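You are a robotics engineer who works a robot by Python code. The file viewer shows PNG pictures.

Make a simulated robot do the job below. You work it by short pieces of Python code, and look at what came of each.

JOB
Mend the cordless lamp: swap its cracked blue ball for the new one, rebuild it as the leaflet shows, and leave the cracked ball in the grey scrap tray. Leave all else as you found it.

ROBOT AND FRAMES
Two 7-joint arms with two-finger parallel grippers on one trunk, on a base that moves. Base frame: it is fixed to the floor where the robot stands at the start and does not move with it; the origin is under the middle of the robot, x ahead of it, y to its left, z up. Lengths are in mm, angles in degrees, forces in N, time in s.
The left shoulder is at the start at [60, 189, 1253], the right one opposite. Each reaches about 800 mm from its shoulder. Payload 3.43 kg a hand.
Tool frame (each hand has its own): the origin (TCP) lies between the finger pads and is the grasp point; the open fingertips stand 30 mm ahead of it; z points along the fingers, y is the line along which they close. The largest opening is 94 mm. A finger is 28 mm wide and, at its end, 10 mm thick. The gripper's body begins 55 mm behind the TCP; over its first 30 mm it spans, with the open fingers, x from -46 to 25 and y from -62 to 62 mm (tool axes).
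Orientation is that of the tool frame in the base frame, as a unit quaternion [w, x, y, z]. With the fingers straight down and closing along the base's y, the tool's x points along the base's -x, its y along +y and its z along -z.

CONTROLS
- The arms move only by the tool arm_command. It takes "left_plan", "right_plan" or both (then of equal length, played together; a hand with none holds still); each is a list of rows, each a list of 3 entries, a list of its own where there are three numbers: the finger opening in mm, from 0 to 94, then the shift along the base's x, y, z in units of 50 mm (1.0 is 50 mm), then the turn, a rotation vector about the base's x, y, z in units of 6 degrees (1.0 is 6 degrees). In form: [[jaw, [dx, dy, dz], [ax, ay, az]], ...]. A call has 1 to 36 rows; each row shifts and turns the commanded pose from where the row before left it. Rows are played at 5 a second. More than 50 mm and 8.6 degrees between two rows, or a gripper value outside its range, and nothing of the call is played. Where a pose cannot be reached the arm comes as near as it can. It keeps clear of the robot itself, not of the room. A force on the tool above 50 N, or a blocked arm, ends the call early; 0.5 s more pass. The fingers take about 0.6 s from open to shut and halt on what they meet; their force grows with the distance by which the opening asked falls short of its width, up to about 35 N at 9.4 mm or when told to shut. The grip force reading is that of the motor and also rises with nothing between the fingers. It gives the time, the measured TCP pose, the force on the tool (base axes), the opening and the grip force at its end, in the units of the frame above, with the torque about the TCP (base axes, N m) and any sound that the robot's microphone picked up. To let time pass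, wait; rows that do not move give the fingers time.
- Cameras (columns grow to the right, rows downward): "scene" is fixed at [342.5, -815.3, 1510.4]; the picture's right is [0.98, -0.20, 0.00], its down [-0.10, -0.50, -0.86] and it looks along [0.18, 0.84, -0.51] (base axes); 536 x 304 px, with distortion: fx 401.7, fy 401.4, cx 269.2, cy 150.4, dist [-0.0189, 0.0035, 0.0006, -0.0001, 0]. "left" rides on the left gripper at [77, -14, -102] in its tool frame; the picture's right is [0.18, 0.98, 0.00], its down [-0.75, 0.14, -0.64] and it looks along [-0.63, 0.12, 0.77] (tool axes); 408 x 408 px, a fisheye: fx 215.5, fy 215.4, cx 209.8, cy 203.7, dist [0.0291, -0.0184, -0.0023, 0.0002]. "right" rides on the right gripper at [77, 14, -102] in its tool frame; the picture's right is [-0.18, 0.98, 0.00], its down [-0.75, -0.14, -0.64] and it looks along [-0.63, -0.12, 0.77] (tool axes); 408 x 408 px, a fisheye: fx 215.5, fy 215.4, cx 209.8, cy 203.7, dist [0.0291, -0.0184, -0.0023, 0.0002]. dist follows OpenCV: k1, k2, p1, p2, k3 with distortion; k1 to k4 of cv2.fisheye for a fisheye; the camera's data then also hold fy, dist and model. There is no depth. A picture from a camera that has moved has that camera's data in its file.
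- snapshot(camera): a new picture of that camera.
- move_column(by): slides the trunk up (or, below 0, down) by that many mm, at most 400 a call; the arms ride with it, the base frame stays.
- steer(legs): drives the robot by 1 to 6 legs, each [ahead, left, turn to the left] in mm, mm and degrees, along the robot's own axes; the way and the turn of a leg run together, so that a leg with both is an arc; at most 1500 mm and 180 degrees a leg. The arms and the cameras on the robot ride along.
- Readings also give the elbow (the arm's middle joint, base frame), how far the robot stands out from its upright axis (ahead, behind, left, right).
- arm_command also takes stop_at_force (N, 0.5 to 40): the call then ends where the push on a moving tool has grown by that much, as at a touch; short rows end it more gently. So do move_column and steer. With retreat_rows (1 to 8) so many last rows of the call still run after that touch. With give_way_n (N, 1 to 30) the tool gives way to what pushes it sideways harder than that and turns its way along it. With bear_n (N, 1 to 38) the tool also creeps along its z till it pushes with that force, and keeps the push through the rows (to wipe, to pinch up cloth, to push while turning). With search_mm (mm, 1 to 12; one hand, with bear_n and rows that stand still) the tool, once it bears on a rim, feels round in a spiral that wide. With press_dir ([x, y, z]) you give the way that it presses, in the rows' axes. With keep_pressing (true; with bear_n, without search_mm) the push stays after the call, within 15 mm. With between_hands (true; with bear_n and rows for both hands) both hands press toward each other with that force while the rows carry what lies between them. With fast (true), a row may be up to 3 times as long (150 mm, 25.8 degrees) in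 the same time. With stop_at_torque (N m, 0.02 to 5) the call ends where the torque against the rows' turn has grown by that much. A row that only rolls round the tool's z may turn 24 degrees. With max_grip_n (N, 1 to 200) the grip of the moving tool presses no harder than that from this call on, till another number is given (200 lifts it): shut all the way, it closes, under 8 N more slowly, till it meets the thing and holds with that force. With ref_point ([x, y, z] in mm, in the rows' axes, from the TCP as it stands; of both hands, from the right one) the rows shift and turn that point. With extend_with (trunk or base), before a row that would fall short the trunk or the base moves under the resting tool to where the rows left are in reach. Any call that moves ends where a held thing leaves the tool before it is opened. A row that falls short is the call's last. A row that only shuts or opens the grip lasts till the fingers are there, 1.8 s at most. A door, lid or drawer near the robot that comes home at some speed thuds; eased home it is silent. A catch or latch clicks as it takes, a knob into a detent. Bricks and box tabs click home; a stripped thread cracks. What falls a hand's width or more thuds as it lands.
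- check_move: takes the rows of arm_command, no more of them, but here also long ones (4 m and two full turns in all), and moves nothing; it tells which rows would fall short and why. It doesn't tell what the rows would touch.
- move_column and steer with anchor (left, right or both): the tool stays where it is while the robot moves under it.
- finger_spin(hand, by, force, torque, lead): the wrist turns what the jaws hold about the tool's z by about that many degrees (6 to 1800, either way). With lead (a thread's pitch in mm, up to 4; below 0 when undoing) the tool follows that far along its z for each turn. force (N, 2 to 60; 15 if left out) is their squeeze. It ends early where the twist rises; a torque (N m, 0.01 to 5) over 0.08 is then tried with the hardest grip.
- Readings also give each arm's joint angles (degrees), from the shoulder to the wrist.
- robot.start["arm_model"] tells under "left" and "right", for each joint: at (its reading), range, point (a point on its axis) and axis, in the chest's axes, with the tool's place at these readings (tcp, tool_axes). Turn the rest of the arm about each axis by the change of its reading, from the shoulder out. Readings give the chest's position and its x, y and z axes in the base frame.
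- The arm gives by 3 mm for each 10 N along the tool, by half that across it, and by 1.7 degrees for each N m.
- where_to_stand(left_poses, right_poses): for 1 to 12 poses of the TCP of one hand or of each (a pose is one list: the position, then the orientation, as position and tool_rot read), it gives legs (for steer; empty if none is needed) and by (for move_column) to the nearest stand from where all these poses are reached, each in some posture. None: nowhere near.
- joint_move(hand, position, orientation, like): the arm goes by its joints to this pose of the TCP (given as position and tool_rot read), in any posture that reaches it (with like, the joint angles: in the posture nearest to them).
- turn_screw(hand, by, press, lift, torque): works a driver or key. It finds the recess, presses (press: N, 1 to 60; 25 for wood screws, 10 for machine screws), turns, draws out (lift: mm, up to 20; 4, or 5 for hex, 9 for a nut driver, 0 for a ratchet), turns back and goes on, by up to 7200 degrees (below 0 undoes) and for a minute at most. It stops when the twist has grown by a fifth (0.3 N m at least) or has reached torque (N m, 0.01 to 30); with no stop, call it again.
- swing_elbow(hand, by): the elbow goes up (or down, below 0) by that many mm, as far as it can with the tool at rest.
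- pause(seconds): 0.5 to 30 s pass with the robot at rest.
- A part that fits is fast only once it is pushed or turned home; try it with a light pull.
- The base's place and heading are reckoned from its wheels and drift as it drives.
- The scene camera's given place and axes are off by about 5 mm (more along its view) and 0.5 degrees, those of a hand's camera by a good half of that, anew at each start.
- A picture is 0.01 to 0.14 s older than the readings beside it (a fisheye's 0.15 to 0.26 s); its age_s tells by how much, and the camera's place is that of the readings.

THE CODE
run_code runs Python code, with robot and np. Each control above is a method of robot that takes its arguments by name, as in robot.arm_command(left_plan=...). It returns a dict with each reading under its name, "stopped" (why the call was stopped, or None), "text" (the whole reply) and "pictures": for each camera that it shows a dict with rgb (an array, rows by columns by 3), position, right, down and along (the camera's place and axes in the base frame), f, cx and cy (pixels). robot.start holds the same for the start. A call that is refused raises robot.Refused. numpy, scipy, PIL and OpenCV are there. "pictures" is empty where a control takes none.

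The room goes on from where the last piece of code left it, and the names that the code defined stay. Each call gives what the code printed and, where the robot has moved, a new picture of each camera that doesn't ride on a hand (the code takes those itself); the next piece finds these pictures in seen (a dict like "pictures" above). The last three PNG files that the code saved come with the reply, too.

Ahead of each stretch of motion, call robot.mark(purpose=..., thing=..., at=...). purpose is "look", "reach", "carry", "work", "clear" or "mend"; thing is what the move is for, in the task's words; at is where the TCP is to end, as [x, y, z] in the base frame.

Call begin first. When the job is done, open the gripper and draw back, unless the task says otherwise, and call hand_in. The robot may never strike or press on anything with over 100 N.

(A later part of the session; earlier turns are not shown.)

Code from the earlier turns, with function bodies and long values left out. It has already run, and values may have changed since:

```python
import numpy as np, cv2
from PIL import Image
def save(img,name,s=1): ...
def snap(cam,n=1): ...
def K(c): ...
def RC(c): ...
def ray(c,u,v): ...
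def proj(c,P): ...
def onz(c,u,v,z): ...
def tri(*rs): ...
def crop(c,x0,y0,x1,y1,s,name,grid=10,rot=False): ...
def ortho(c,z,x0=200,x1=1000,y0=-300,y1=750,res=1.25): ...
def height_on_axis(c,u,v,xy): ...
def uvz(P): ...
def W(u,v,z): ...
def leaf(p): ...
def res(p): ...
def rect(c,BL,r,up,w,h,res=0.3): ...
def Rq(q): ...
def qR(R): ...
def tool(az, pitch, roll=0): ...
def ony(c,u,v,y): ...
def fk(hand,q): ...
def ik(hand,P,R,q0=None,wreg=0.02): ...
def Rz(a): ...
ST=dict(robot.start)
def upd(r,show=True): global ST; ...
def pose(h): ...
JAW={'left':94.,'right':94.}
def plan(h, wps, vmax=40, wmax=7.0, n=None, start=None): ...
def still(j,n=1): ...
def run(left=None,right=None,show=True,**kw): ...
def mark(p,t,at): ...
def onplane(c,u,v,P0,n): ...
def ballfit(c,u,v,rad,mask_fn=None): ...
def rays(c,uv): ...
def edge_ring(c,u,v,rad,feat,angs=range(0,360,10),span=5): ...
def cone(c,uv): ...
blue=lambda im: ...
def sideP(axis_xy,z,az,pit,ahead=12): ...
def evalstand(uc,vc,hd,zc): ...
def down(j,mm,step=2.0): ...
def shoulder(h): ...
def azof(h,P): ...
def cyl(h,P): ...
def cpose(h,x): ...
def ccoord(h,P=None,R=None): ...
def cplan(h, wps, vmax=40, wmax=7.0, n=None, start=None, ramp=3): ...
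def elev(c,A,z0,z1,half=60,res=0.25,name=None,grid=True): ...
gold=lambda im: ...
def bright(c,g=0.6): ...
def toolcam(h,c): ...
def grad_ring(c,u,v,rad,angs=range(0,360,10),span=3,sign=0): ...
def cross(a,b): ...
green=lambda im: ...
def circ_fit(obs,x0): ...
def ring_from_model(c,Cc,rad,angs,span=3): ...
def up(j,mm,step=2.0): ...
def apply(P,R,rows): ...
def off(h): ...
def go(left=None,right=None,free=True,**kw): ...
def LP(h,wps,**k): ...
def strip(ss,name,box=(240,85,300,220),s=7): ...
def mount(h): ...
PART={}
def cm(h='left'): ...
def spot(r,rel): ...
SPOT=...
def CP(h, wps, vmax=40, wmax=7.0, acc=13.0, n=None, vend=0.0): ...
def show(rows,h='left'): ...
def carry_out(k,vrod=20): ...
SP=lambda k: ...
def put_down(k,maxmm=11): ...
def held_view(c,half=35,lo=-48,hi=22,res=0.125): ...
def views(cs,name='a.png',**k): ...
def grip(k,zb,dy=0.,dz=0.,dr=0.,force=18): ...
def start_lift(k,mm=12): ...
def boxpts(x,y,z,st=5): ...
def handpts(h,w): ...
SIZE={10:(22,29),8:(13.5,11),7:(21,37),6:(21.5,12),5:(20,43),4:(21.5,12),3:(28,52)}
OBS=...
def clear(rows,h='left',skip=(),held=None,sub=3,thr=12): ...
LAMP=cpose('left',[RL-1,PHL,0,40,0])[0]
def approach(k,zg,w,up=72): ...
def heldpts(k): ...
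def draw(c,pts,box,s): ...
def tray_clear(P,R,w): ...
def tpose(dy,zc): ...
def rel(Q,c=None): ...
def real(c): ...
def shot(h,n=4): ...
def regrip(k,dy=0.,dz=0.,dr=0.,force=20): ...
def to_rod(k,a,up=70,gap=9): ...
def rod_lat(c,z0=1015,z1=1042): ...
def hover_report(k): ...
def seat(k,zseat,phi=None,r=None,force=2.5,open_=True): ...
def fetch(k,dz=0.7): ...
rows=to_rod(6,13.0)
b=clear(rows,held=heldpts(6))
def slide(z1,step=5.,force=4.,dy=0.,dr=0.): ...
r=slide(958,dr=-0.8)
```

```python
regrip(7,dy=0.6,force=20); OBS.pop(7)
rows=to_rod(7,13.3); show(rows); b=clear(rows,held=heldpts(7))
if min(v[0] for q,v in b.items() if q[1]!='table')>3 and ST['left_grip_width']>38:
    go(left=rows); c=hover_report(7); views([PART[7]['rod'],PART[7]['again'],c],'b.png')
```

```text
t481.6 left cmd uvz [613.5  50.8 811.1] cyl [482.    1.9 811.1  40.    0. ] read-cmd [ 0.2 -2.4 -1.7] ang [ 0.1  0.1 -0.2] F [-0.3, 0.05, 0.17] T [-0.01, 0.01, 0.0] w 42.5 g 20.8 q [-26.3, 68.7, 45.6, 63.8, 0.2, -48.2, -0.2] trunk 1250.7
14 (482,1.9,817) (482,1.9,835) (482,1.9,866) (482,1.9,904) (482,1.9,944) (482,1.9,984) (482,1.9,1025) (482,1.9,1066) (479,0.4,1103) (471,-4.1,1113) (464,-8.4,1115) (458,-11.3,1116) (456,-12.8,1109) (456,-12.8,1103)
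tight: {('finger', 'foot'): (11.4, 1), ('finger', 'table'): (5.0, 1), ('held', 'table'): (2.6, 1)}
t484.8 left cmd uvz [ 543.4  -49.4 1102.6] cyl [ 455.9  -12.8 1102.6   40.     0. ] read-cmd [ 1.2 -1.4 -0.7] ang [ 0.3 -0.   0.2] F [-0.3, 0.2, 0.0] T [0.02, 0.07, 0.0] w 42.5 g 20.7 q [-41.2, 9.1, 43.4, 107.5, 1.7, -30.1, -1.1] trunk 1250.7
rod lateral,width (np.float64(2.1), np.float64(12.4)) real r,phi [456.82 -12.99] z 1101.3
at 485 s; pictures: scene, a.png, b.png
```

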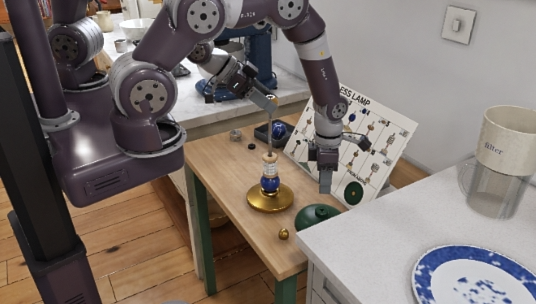

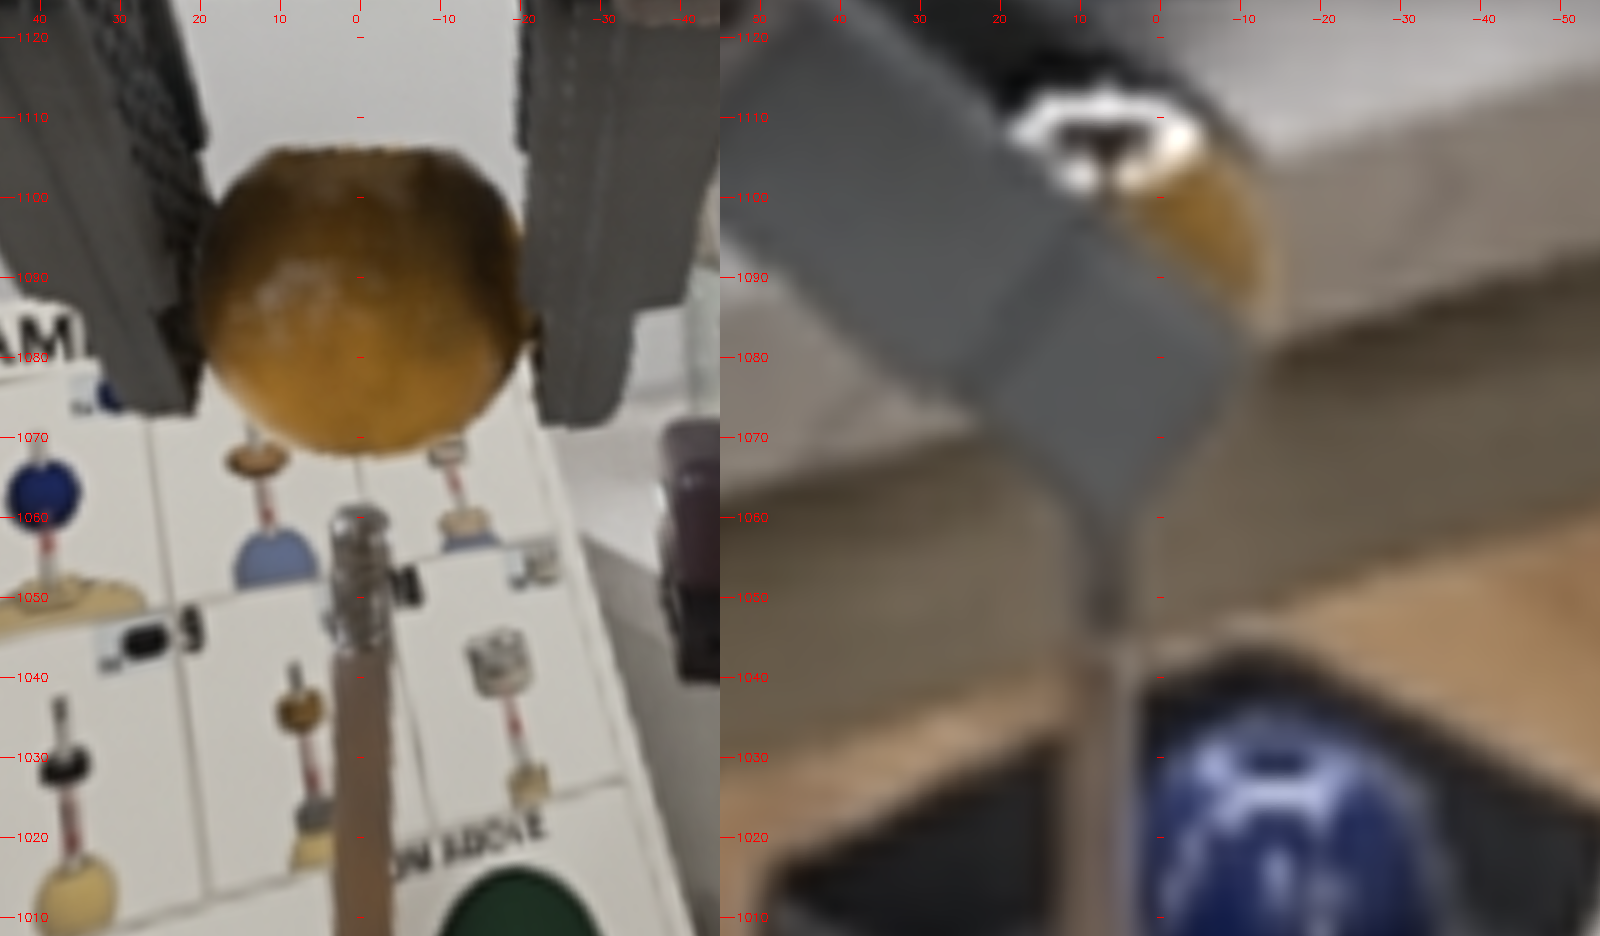

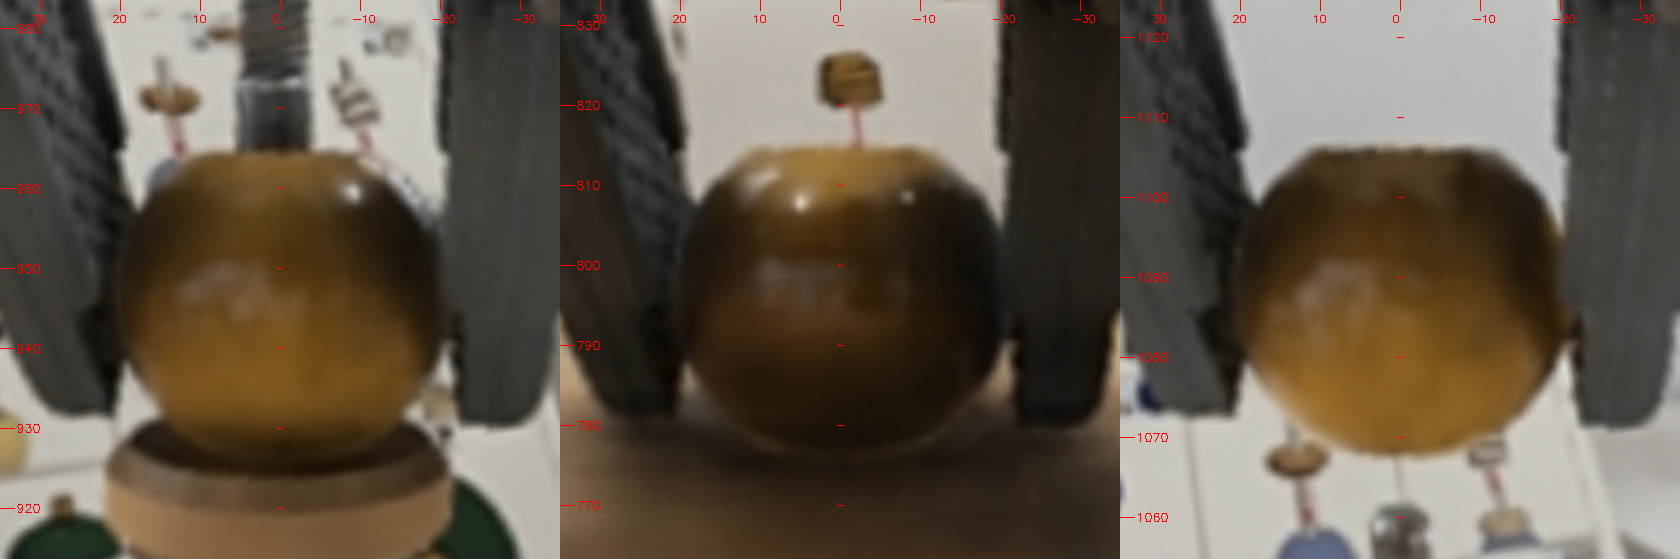

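```python
import inspect
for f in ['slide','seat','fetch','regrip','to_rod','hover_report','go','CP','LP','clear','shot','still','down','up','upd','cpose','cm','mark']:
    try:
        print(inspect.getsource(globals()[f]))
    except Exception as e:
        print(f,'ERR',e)
print(PART); print(SPOT); print(SIZE); print(OBS); print(cm('left'),cm('right'),JAW)
```

```text
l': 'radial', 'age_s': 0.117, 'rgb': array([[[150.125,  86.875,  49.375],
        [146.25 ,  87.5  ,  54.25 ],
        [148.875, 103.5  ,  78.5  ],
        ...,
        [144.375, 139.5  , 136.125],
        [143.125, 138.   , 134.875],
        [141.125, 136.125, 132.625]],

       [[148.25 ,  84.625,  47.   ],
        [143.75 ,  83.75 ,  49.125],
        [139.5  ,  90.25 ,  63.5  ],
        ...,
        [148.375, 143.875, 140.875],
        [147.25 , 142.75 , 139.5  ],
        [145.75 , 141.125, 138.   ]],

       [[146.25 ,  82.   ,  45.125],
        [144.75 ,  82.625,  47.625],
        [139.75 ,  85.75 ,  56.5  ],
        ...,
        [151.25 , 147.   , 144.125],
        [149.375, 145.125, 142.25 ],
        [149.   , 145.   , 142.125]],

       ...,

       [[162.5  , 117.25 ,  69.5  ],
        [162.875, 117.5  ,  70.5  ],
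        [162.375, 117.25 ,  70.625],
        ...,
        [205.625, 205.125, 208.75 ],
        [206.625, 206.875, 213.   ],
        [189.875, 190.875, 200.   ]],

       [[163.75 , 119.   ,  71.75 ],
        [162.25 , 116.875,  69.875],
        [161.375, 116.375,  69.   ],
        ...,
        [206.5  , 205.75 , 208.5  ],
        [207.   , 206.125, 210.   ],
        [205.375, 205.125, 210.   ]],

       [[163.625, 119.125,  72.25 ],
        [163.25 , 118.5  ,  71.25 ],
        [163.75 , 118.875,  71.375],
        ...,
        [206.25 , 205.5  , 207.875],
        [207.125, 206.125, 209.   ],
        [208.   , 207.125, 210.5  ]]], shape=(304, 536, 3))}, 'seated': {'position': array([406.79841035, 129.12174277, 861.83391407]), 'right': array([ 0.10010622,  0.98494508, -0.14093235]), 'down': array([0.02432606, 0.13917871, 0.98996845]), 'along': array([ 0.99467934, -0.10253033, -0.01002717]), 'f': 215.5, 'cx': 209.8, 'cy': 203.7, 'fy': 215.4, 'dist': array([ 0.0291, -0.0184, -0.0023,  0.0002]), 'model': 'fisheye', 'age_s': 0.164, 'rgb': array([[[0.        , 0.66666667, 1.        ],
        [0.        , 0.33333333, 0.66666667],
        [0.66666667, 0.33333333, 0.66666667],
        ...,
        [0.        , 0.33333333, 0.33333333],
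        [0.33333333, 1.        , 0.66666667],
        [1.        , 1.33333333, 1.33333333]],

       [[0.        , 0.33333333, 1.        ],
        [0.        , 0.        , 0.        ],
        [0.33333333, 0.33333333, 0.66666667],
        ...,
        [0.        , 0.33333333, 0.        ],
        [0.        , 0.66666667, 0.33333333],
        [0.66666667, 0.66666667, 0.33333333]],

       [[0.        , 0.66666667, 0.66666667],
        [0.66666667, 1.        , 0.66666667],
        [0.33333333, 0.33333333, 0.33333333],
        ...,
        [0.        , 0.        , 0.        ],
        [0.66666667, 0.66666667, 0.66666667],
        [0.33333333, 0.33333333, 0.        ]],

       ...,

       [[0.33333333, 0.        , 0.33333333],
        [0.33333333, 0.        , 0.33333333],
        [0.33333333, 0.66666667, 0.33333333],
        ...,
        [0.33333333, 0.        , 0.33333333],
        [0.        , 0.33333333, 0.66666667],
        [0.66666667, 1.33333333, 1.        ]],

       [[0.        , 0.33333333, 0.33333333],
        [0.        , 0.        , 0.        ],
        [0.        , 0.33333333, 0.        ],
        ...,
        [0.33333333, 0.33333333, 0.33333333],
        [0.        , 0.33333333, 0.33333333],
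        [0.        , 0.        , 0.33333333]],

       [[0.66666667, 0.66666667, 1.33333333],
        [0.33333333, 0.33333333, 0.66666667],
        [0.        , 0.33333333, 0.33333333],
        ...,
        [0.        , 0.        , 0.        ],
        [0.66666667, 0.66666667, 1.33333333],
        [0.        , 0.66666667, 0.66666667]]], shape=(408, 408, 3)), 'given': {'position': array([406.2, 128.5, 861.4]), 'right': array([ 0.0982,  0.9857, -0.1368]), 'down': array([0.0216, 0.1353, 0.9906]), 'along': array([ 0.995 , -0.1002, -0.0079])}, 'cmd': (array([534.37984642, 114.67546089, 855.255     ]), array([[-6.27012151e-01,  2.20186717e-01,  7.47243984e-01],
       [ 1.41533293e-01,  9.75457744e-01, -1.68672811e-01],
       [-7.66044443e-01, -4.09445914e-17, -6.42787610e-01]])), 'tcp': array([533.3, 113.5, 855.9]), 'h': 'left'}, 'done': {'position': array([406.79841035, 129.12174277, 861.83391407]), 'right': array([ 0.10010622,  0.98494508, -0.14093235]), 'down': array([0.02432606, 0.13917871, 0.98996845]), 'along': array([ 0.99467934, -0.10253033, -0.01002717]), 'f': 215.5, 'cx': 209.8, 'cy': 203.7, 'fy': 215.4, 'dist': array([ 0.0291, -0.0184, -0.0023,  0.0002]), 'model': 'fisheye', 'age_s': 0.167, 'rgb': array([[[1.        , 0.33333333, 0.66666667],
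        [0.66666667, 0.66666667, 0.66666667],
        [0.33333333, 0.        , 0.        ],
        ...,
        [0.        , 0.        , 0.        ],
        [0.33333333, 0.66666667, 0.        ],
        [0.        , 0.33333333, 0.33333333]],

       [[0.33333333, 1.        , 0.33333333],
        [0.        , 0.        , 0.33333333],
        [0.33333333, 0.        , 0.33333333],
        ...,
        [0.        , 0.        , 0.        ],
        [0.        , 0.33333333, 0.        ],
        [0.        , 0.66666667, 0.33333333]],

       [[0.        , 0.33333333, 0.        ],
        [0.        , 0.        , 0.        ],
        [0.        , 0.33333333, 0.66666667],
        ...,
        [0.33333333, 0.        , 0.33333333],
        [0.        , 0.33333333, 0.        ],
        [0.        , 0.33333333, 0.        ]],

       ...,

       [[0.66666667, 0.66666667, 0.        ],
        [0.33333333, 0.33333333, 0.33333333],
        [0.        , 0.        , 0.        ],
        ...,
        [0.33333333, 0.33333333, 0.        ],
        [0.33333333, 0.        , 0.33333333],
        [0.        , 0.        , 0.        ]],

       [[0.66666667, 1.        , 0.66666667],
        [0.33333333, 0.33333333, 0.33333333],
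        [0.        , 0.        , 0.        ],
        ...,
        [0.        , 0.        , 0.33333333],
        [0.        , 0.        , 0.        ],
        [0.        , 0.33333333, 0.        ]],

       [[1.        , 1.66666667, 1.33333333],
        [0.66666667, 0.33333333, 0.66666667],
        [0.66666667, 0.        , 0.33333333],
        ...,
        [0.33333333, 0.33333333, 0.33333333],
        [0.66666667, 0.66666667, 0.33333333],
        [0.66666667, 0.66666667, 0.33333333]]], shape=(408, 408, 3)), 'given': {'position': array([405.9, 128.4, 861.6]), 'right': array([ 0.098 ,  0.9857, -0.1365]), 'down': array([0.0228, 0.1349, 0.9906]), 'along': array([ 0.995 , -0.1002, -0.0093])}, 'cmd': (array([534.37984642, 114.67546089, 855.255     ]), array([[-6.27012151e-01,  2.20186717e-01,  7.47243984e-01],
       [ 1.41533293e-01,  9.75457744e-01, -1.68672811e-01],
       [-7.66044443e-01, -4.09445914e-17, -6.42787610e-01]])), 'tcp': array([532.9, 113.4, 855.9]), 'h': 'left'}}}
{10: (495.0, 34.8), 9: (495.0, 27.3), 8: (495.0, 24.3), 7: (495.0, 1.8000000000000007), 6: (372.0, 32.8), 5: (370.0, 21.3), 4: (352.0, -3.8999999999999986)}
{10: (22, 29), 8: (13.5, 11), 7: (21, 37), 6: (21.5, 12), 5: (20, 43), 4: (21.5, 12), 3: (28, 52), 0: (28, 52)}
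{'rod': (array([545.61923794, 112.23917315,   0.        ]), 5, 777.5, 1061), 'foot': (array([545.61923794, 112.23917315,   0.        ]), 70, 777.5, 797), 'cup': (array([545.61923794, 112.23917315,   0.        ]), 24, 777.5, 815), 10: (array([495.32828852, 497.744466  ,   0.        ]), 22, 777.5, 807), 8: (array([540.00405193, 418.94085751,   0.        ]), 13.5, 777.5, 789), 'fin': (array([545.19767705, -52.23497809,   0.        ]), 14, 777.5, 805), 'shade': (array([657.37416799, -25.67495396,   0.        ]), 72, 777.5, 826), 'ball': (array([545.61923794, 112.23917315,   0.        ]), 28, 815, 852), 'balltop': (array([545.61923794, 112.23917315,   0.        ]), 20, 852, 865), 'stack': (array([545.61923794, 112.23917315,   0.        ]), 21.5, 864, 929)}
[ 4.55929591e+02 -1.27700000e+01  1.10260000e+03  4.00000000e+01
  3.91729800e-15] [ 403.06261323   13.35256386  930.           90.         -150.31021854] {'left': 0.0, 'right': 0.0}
at 485 s; pictures: none, as the robot has not moved
```

```python
print({k:{q:(np.round(v,1) if np.isscalar(v) else '.') for q,v in PART[k].items()} for k in (7,8,10)})
r=slide(968)
c=shot('left',3); S=snap('scene',4)
views([c],'a.png') if False else None
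Image.fromarray(np.clip(c['rgb'],0,255).astype('uint8')).resize((816,816),Image.LANCZOS).save('a.png')
```

```text
{7: {'zg': np.float64(961.5), 'zb': np.float64(928.5), 'w': np.float64(42.5), 'rod': '.', 'cyl': '.', 'table': '.', 'held': '.', 'free': '.', 'back': '.', 'again': '.', 'dz': np.float64(33.6), 'hover': '.', 'hoverS': '.'}, 8: {'zg': np.float64(999.0), 'zb': np.float64(966.3), 'w': np.float64(26.3), 'rod': '.', 'cyl': '.', 'table': '.', 'held': '.', 'free': '.'}, 10: {'zg': np.float64(1032.1), 'zb': np.float64(999.5), 'w': np.float64(42.4), 'rod': '.', 'cyl': '.', 'table': '.', 'held': '.', 'free': '.'}}
t490.6 left cmd uvz [543.4 -49.4 968. ] cyl [455.9 -12.8 968.   40.    0. ] read-cmd [-1.8 -1.8 -1.9] ang [ 0.2 -0.2  0.3] F [1.2, -0.9, -0.7] T [-0.01, 0.01, 0.0] w 42.5 g 20.7 q [-41.3, 31.8, 52.5, 92.4, 1.3, -47.0, -0.5] trunk 1250.7
at 491 s; pictures: scene, a.png
```

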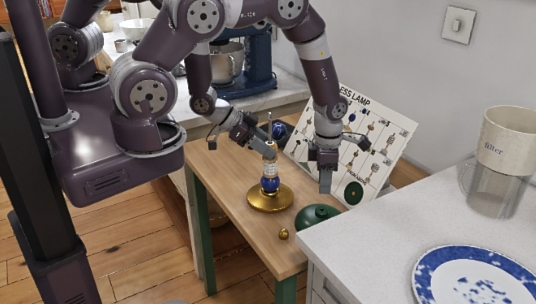

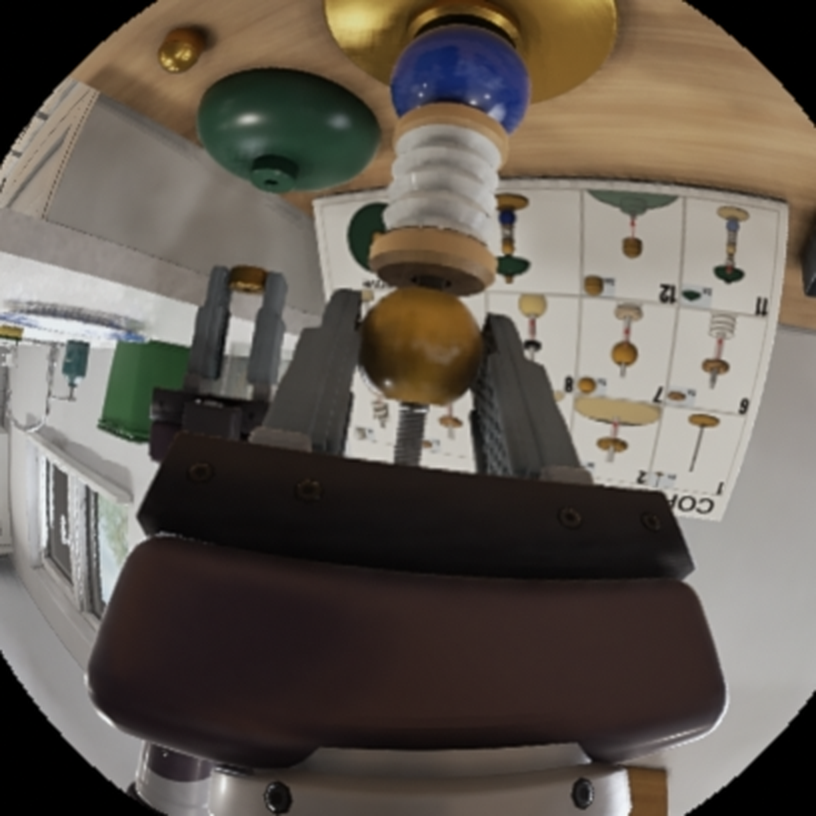

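```python
ok=seat(7,961.3)
print(ok)
if ok:
    OBS['stack']=(LAMP,21.5,864,965)
    print(fetch(8))
```

```text
t492.1 left cmd uvz [543.4 -49.4 962. ] cyl [455.9 -12.8 962.   40.    0. ] read-cmd [-1.3 -1.2  0.7] ang [ 0.3 -0.1  0.2] F [0.6, 0.3, 0.6] T [-0.03, -0.01, -0.01] w 42.5 g 20.5 q [-41.1, 32.8, 52.5, 91.7, 1.0, -47.1, -0.4] trunk 1250.7
  STOP stopped in row 5 (left hand): the force on the tool changed by as much as was asked; the commanded pose now lies on the row's line, as far along as the tool got {'stopped in row 5 (left hand)': "the force on the tool changed by as much as was asked; the commanded pose now lies on the row's line, as far along as the tool got"}
seat z 962.0 expected 961.3
t492.9 left cmd uvz [543.4 -49.4 962. ] cyl [455.9 -12.8 962.   40.    0. ] read-cmd [-2.2 -1.   0.4] ang [ 0.3 -0.   0.2] F [-0.47, -0.18, 0.01] T [0.01, 0.01, -0.01] w 58.4 g 0.1 q [-41.1, 32.7, 52.6, 91.8, 1.1, -47.1, -0.4] trunk 1250.7
True
16 (450,-12.8,964) (433,-12.8,970) (412,-12.8,978) (392,-10.5,980) (395,-6.1,970) (400,-2.1,960) (410,1.6,950) (424,6.0,938) (439,10.6,925) (453,15.2,912) (467,19.6,900) (478,23.1,885) (482,24.3,860) (482,24.3,837) (482,24.3,819) (482,24.3,813)
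tight: {('finger', 8): (7.2, 16), ('finger', 'stack'): (7.2, 1), ('finger', 'table'): (4.4, 16)}
t497.1 left cmd uvz [627.3 237.8 812.5] cyl [482.   24.3 812.5  40.    0. ] read-cmd [-1.3 -1.1  1. ] ang [-0.  -0.1 -0.1] F [0.0, 1.2, 0.7] T [-0.01, 0.02, -0.02] w 41.2 g 0.1 q [-3.6, 66.9, 48.2, 62.5, -0.1, -47.8, 0.1] trunk 1250.4
True
at 497 s; pictures: scene, a.png
```

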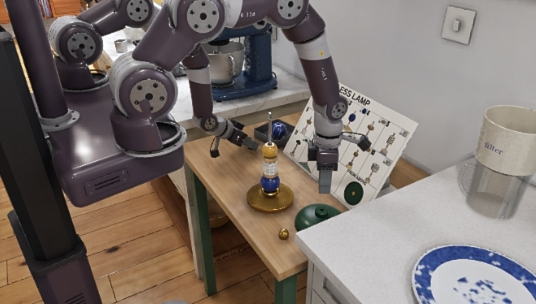

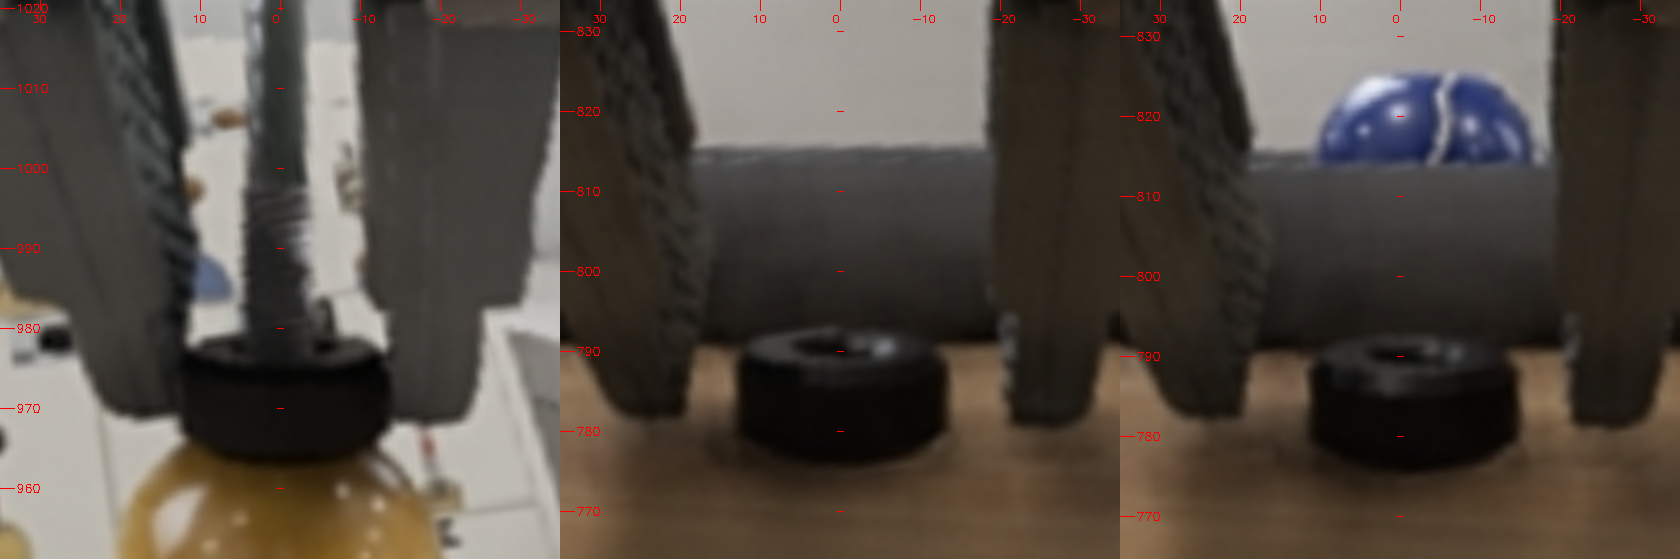

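```python
regrip(8,dy=-1.5,dz=-0.8,force=18)
print(PART[8]['dz'])
views([PART[8]['rod'],PART[8]['held'],PART[8]['again']])
OBS.pop(8)
rows=to_rod(8,13); show(rows); b=clear(rows,held=heldpts(8))
```

```text
t498.6 left cmd uvz [627.4 236.3 811.7] cyl [482.   24.1 811.7  40.    0. ] read-cmd [-2.3 -1.9  0.8] ang [ 0.1  0.2 -0. ] F [-0.07, 0.21, -0.1] T [-0.01, 0.02, -0.02] w 26.1 g 16.2 q [-3.8, 66.9, 48.1, 62.5, 0.2, -47.6, 0.0] trunk 1250.4
34.233333333333576
16 (482,24.1,817) (482,24.1,835) (482,24.0,863) (481,22.4,897) (478,19.4,927) (475,16.3,956) (473,13.2,986) (470,10.1,1016) (467,7.0,1046) (465,3.9,1076) (462,0.2,1101) (460,-4.5,1113) (458,-8.6,1115) (457,-11.4,1117) (456,-12.8,1109) (456,-12.8,1103)
tight: {('finger', 'table'): (5.5, 1), ('held', 'table'): (3.4, 1)}
at 499 s; pictures: scene, a.png
```

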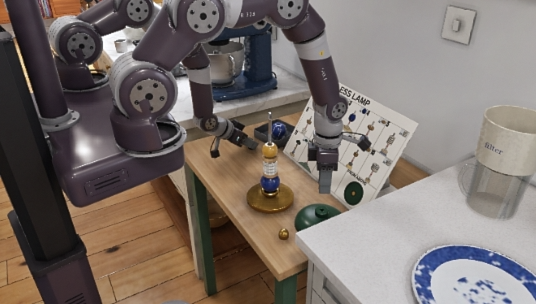

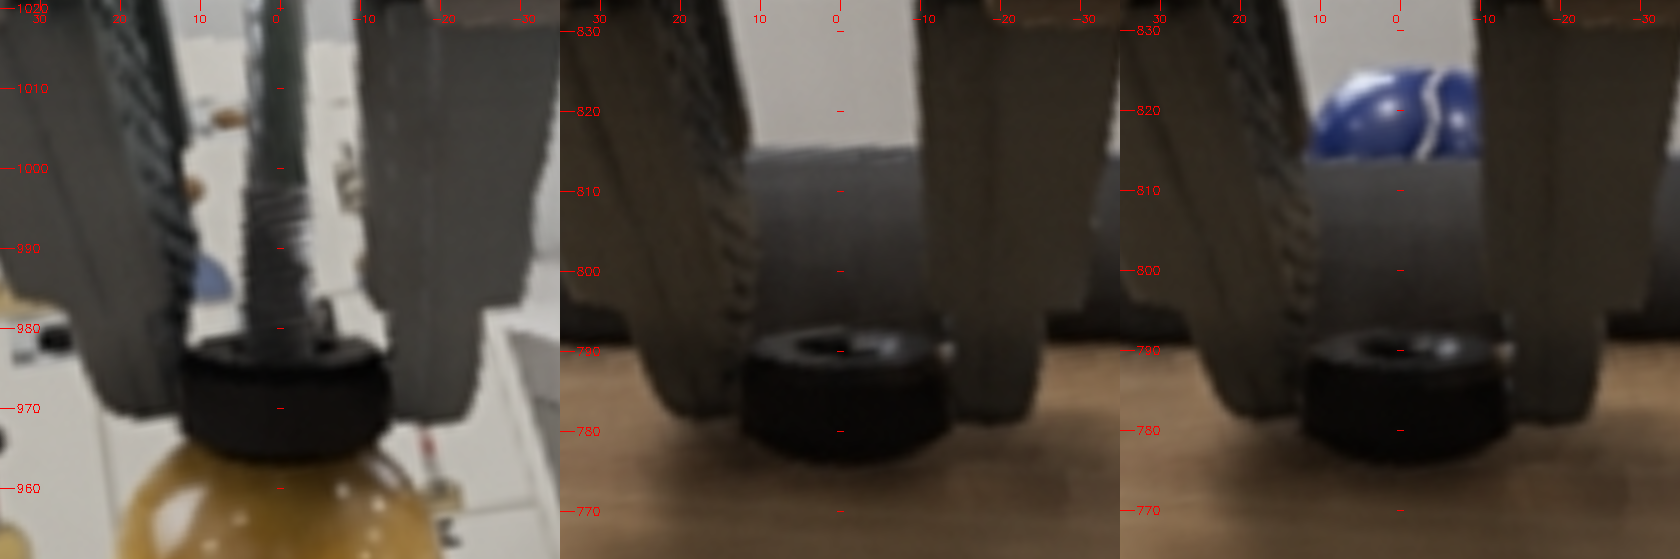

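```python
go(left=rows); c=hover_report(8)
```

```text
t502.3 left cmd uvz [ 543.7  -49.5 1103.2] cyl [ 456.2  -12.8 1103.2   40.     0. ] read-cmd [-1.  -0.4 -0. ] ang [0.1 0.  0.3] F [-0.9, -0.1, -0.2] T [0.01, -0.01, -0.02] w 26.1 g 16.3 q [-41.0, 7.7, 45.4, 106.3, 1.1, -29.4, -0.7] trunk 1250.3
rod lateral,width (np.float64(2.25), np.float64(12.3)) real r,phi [455.86 -12.97] z 1102.9
at 502 s; pictures: scene, a.png
```

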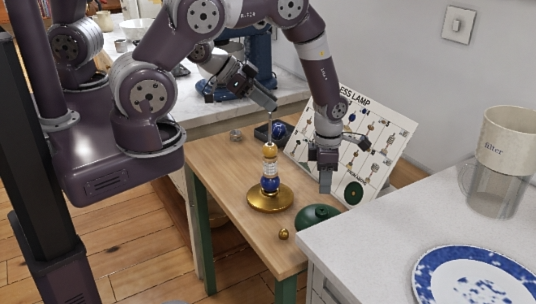

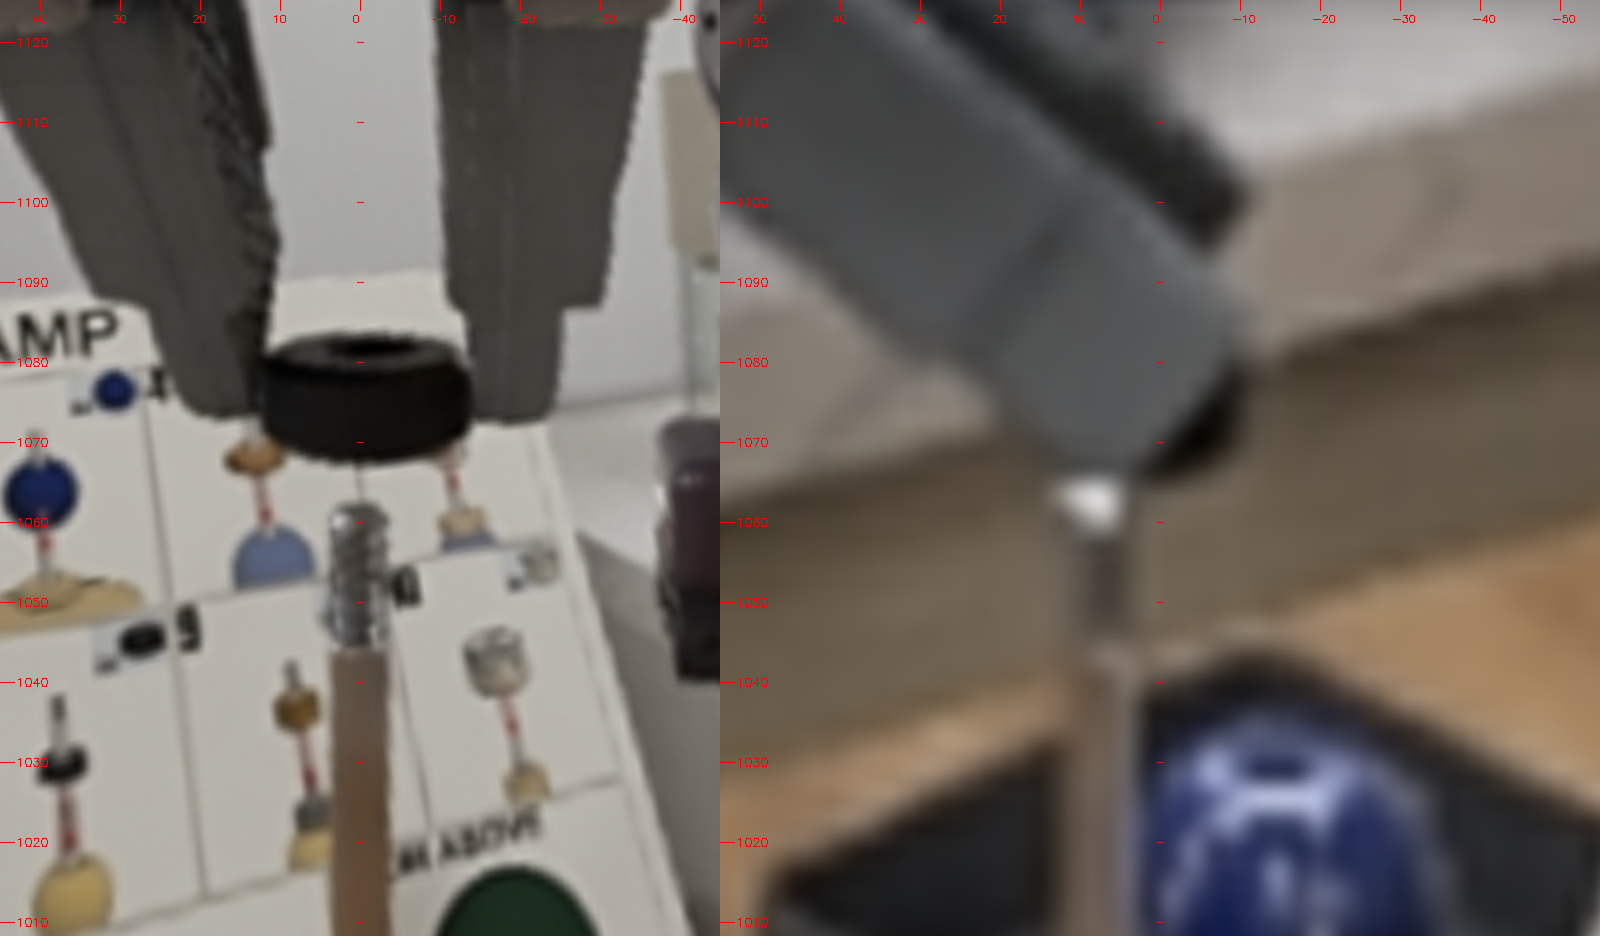

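```python
print(PART[8]['cyl'],PART[7]['cyl'], ccoord('left',*PART[8]['table']))
ims=[]
for k in (6,7,8):
    S=PART[k]['hoverS']; ims.append(elev(S,LAMP,1030,1115,34,0.0625*1.25))
n=min(len(i) for i in ims)
im=np.hstack([i[:n] for i in ims]); Image.fromarray(im).resize((im.shape[1]*2//3,im.shape[0]*2//3)).save('a.png')
crop(PART[8]['hoverS'],250,90,290,130,20,'b.png',False)
```

```text
[ 4.54229591e+02 -1.28789236e+01  9.99000000e+02  4.00000000e+01
 -2.46247877e-15] [ 4.56229591e+02 -1.28300812e+01  9.61500000e+02  4.00000000e+01
 -3.30615094e-15] [ 4.82000000e+02  2.43000000e+01  8.11833333e+02  4.00000000e+01
 -9.20801027e-15]
at 502 s; pictures: a.png, b.png
```

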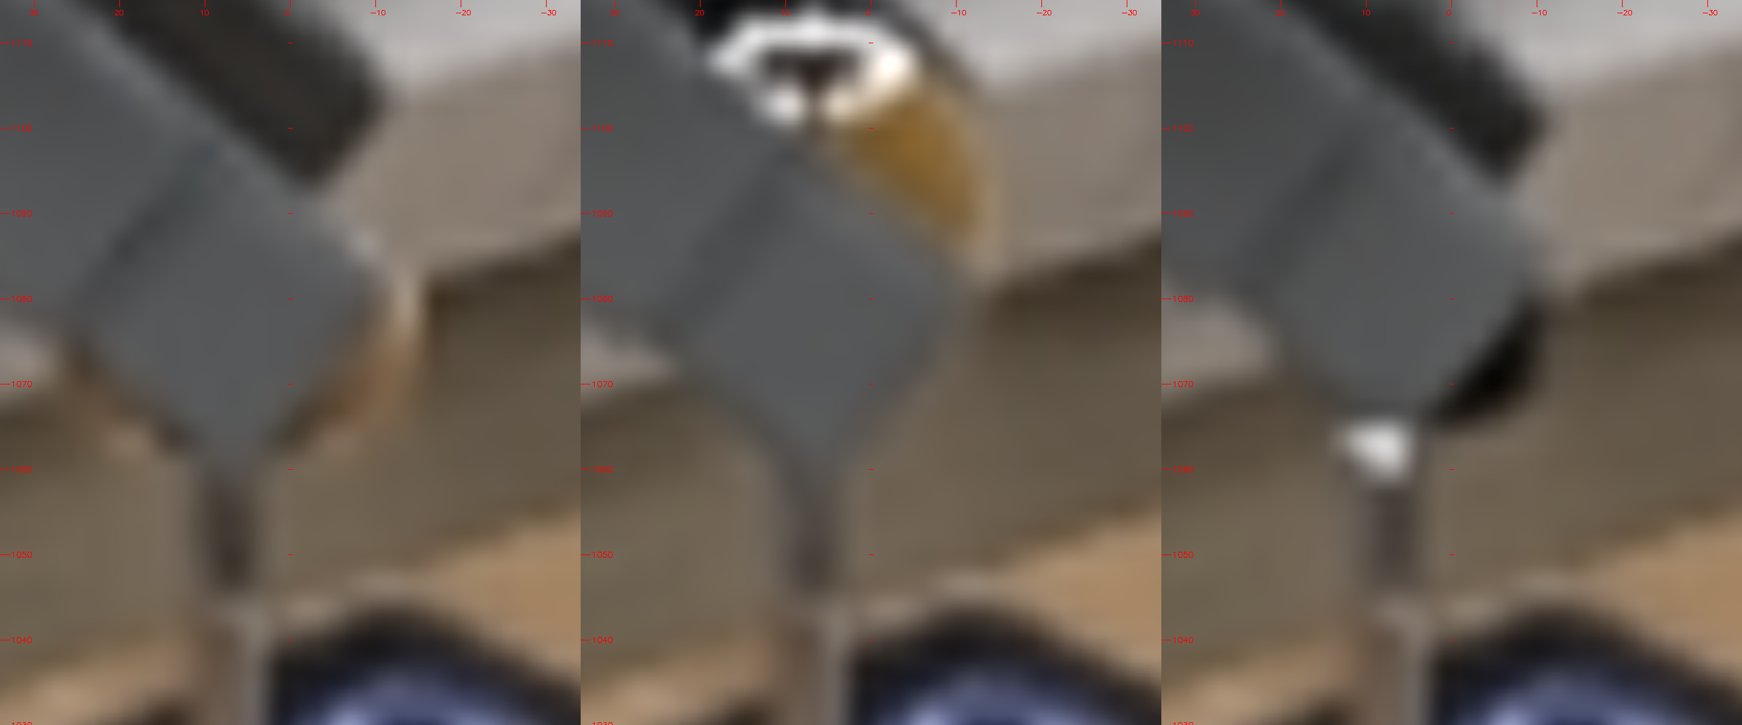

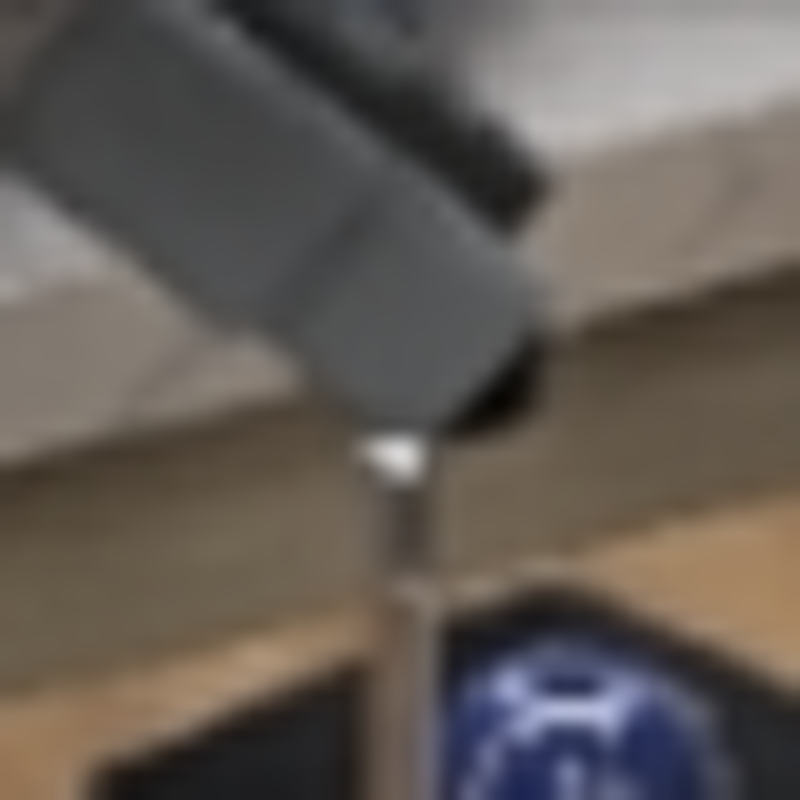

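```python
r=slide(1007,dy=1.0,dr=-2.7)
c=shot('left',3); views([PART[8]['rod'],c])
```

```text
t506.1 left cmd uvz [ 541.8  -47.3 1032.6] cyl [ 4.5350e+02 -1.2600e+01  1.0326e+03  4.0000e+01  1.0000e-01] read-cmd [-1.9 -2.5  0.6] ang [0.1 0.  0.3] F [-0.7, 0.1, -0.7] T [0.0, 0.01, -0.03] w 26.1 g 16.0 q [-41.1, 18.2, 51.1, 100.1, 1.1, -39.5, -0.5] trunk 1250.3
  STOP stopped in row 16 (left hand): the force on the tool changed by as much as was asked; the commanded pose now lies on the row's line, as far along as the tool got {'stopped in row 16 (left hand)': "the force on the tool changed by as much as was asked; the commanded pose now lies on the row's line, as far along as the tool got"}
at 506 s; pictures: scene, a.png
```

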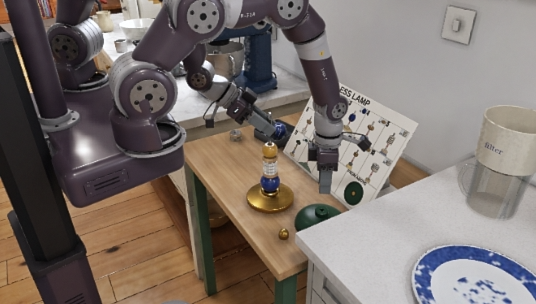

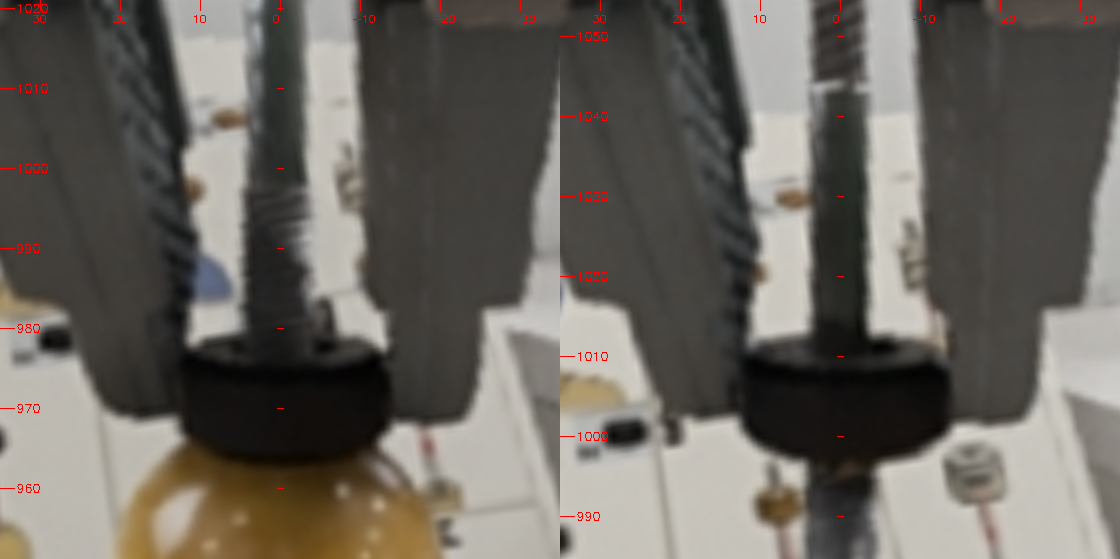

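```python
S=snap('scene',10); c=shot('left',8)
a=elev(S,LAMP,965,1065,34,0.1)
b=held_view(c,25,-62,-2,0.06)
n=max(len(a),len(b))
pad=lambda x:np.pad(x,((0,n-len(x)),(0,0),(0,0)))
b2=(255*(b/255.)**0.5).astype('uint8')
Image.fromarray(np.hstack([pad(a),pad(b2)])).save('a.png')
print(r['text'][:1500])
```

```text
time_s: 506.1
left_position: [529.5, 113.5, 1033.2]
left_tool_rot: [0.42, 0.099, 0.901, -0.045]
left_wrist_force: [-0.7, 0.1, -0.7]
left_wrist_torque: [0.0, 0.01, -0.03]
left_grip_width: 26.1
left_finger_force: 16.0
left_joint angles: [-41.1, 18.2, 51.1, 100.1, 1.1, -39.5, -0.5]
left_elbow: [292.0, 167.0, 1426.7]
right_position: [657.2, -25.0, 930.4]
right_tool_rot: [0.0, 0.99, -0.142, 0.003]
right_wrist_force: [0.6, 0.7, -0.3]
right_wrist_torque: [0.03, 0.0, 0.0]
right_grip_width: 28.0
right_finger_force: 28.1
right_joint angles: [14.3, 41.8, 34.4, 82.0, -0.7, 21.5, -149.5]
right_elbow: [523.6, -56.5, 1372.0]
left joints allow a turn about the tool's z of: [170.0, -170.0]
trunk travel left (down, up): [-823.0, 167.0]
robot x, y, heading: [123.1, 18.9, 27.8]
stands out: [519.0, 263.0, 280.0, 380.0]
chest position: [124.7, 20.4, 1250.3]
chest axes: [[0.8843, 0.4669, -0.0015], [-0.4669, 0.8843, 0.0009], [0.0017, 0.0, 1.0]]
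stopped in row 16 (left hand): the force on the tool changed by as much as was asked; the commanded pose now lies on the row's line, as far along as the tool got
at 506 s; pictures: a.png
```

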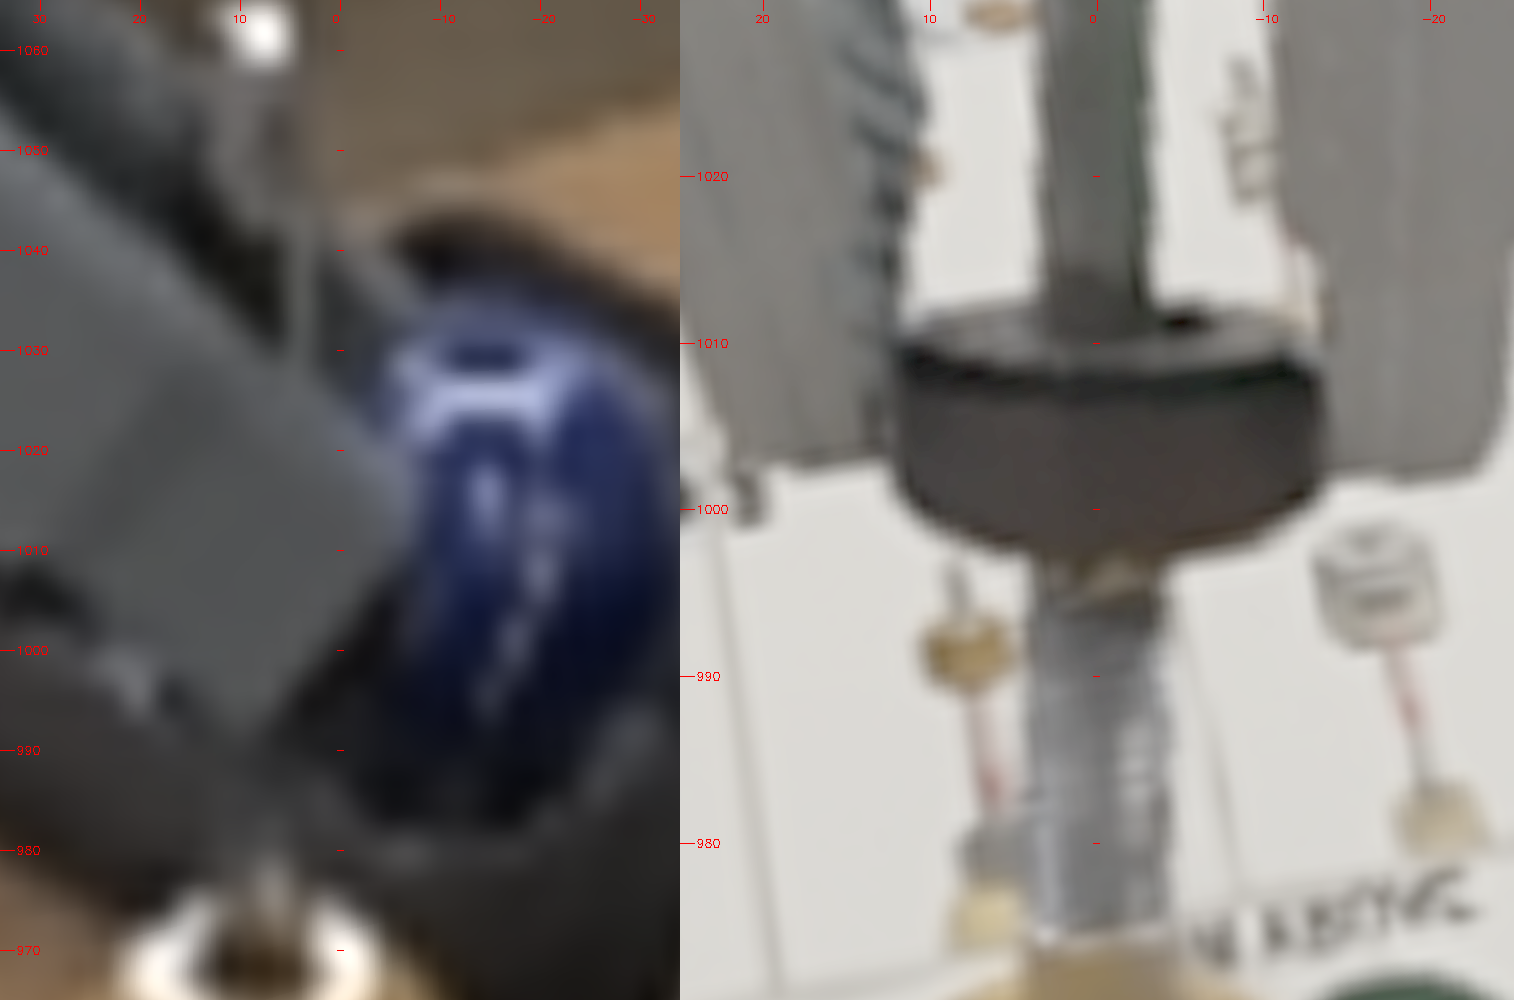

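```python
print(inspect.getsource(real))
for nm,cc in (('rod',PART[8]['rod']),('hover',PART[8]['hover']),('now',c)):
    print(nm,np.round(cyl('left',real(cc)),2),real(cc)[2].round(1),'tcp',np.round(cyl('left',cc['tcp']),2))
ims=[]
for cc in (PART[8]['rod'],c,PART[8]['hover']):
    b=held_view(cc,18,-42,-12,0.06); ims.append((255*(np.clip(b/255.*1.6,0,1))**0.55).astype('uint8'))
Image.fromarray(np.hstack(ims)).save('a.png')
```

```text
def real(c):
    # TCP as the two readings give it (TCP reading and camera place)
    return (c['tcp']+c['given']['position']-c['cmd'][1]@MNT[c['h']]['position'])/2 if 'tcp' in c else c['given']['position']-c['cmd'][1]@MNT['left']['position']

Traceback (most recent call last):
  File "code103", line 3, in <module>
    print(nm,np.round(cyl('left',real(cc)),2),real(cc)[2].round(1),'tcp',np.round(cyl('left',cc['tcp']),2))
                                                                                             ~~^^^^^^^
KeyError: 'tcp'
at 506 s; pictures: none, as the robot has not moved
```

```python
for nm,cc in (('rod',PART[8]['rod']),('hover',PART[8]['hover']),('now',c)):
    print(nm,np.round(cyl('left',real(cc)),2),real(cc)[2].round(1))
ims=[]
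for cc in (PART[8]['rod'],c,PART[8]['hover']):
    b=held_view(cc,18,-42,-12,0.06); ims.append((255*(np.clip(b/255.*1.6,0,1))**0.55).astype('uint8'))
Image.fromarray(np.hstack(ims)).save('a.png')
```

```text
rod [453.43 -13.07] 999.1
hover [455.86 -12.97] 1102.9
now [452.35 -13.05] 1032.7
at 506 s; pictures: a.png
```

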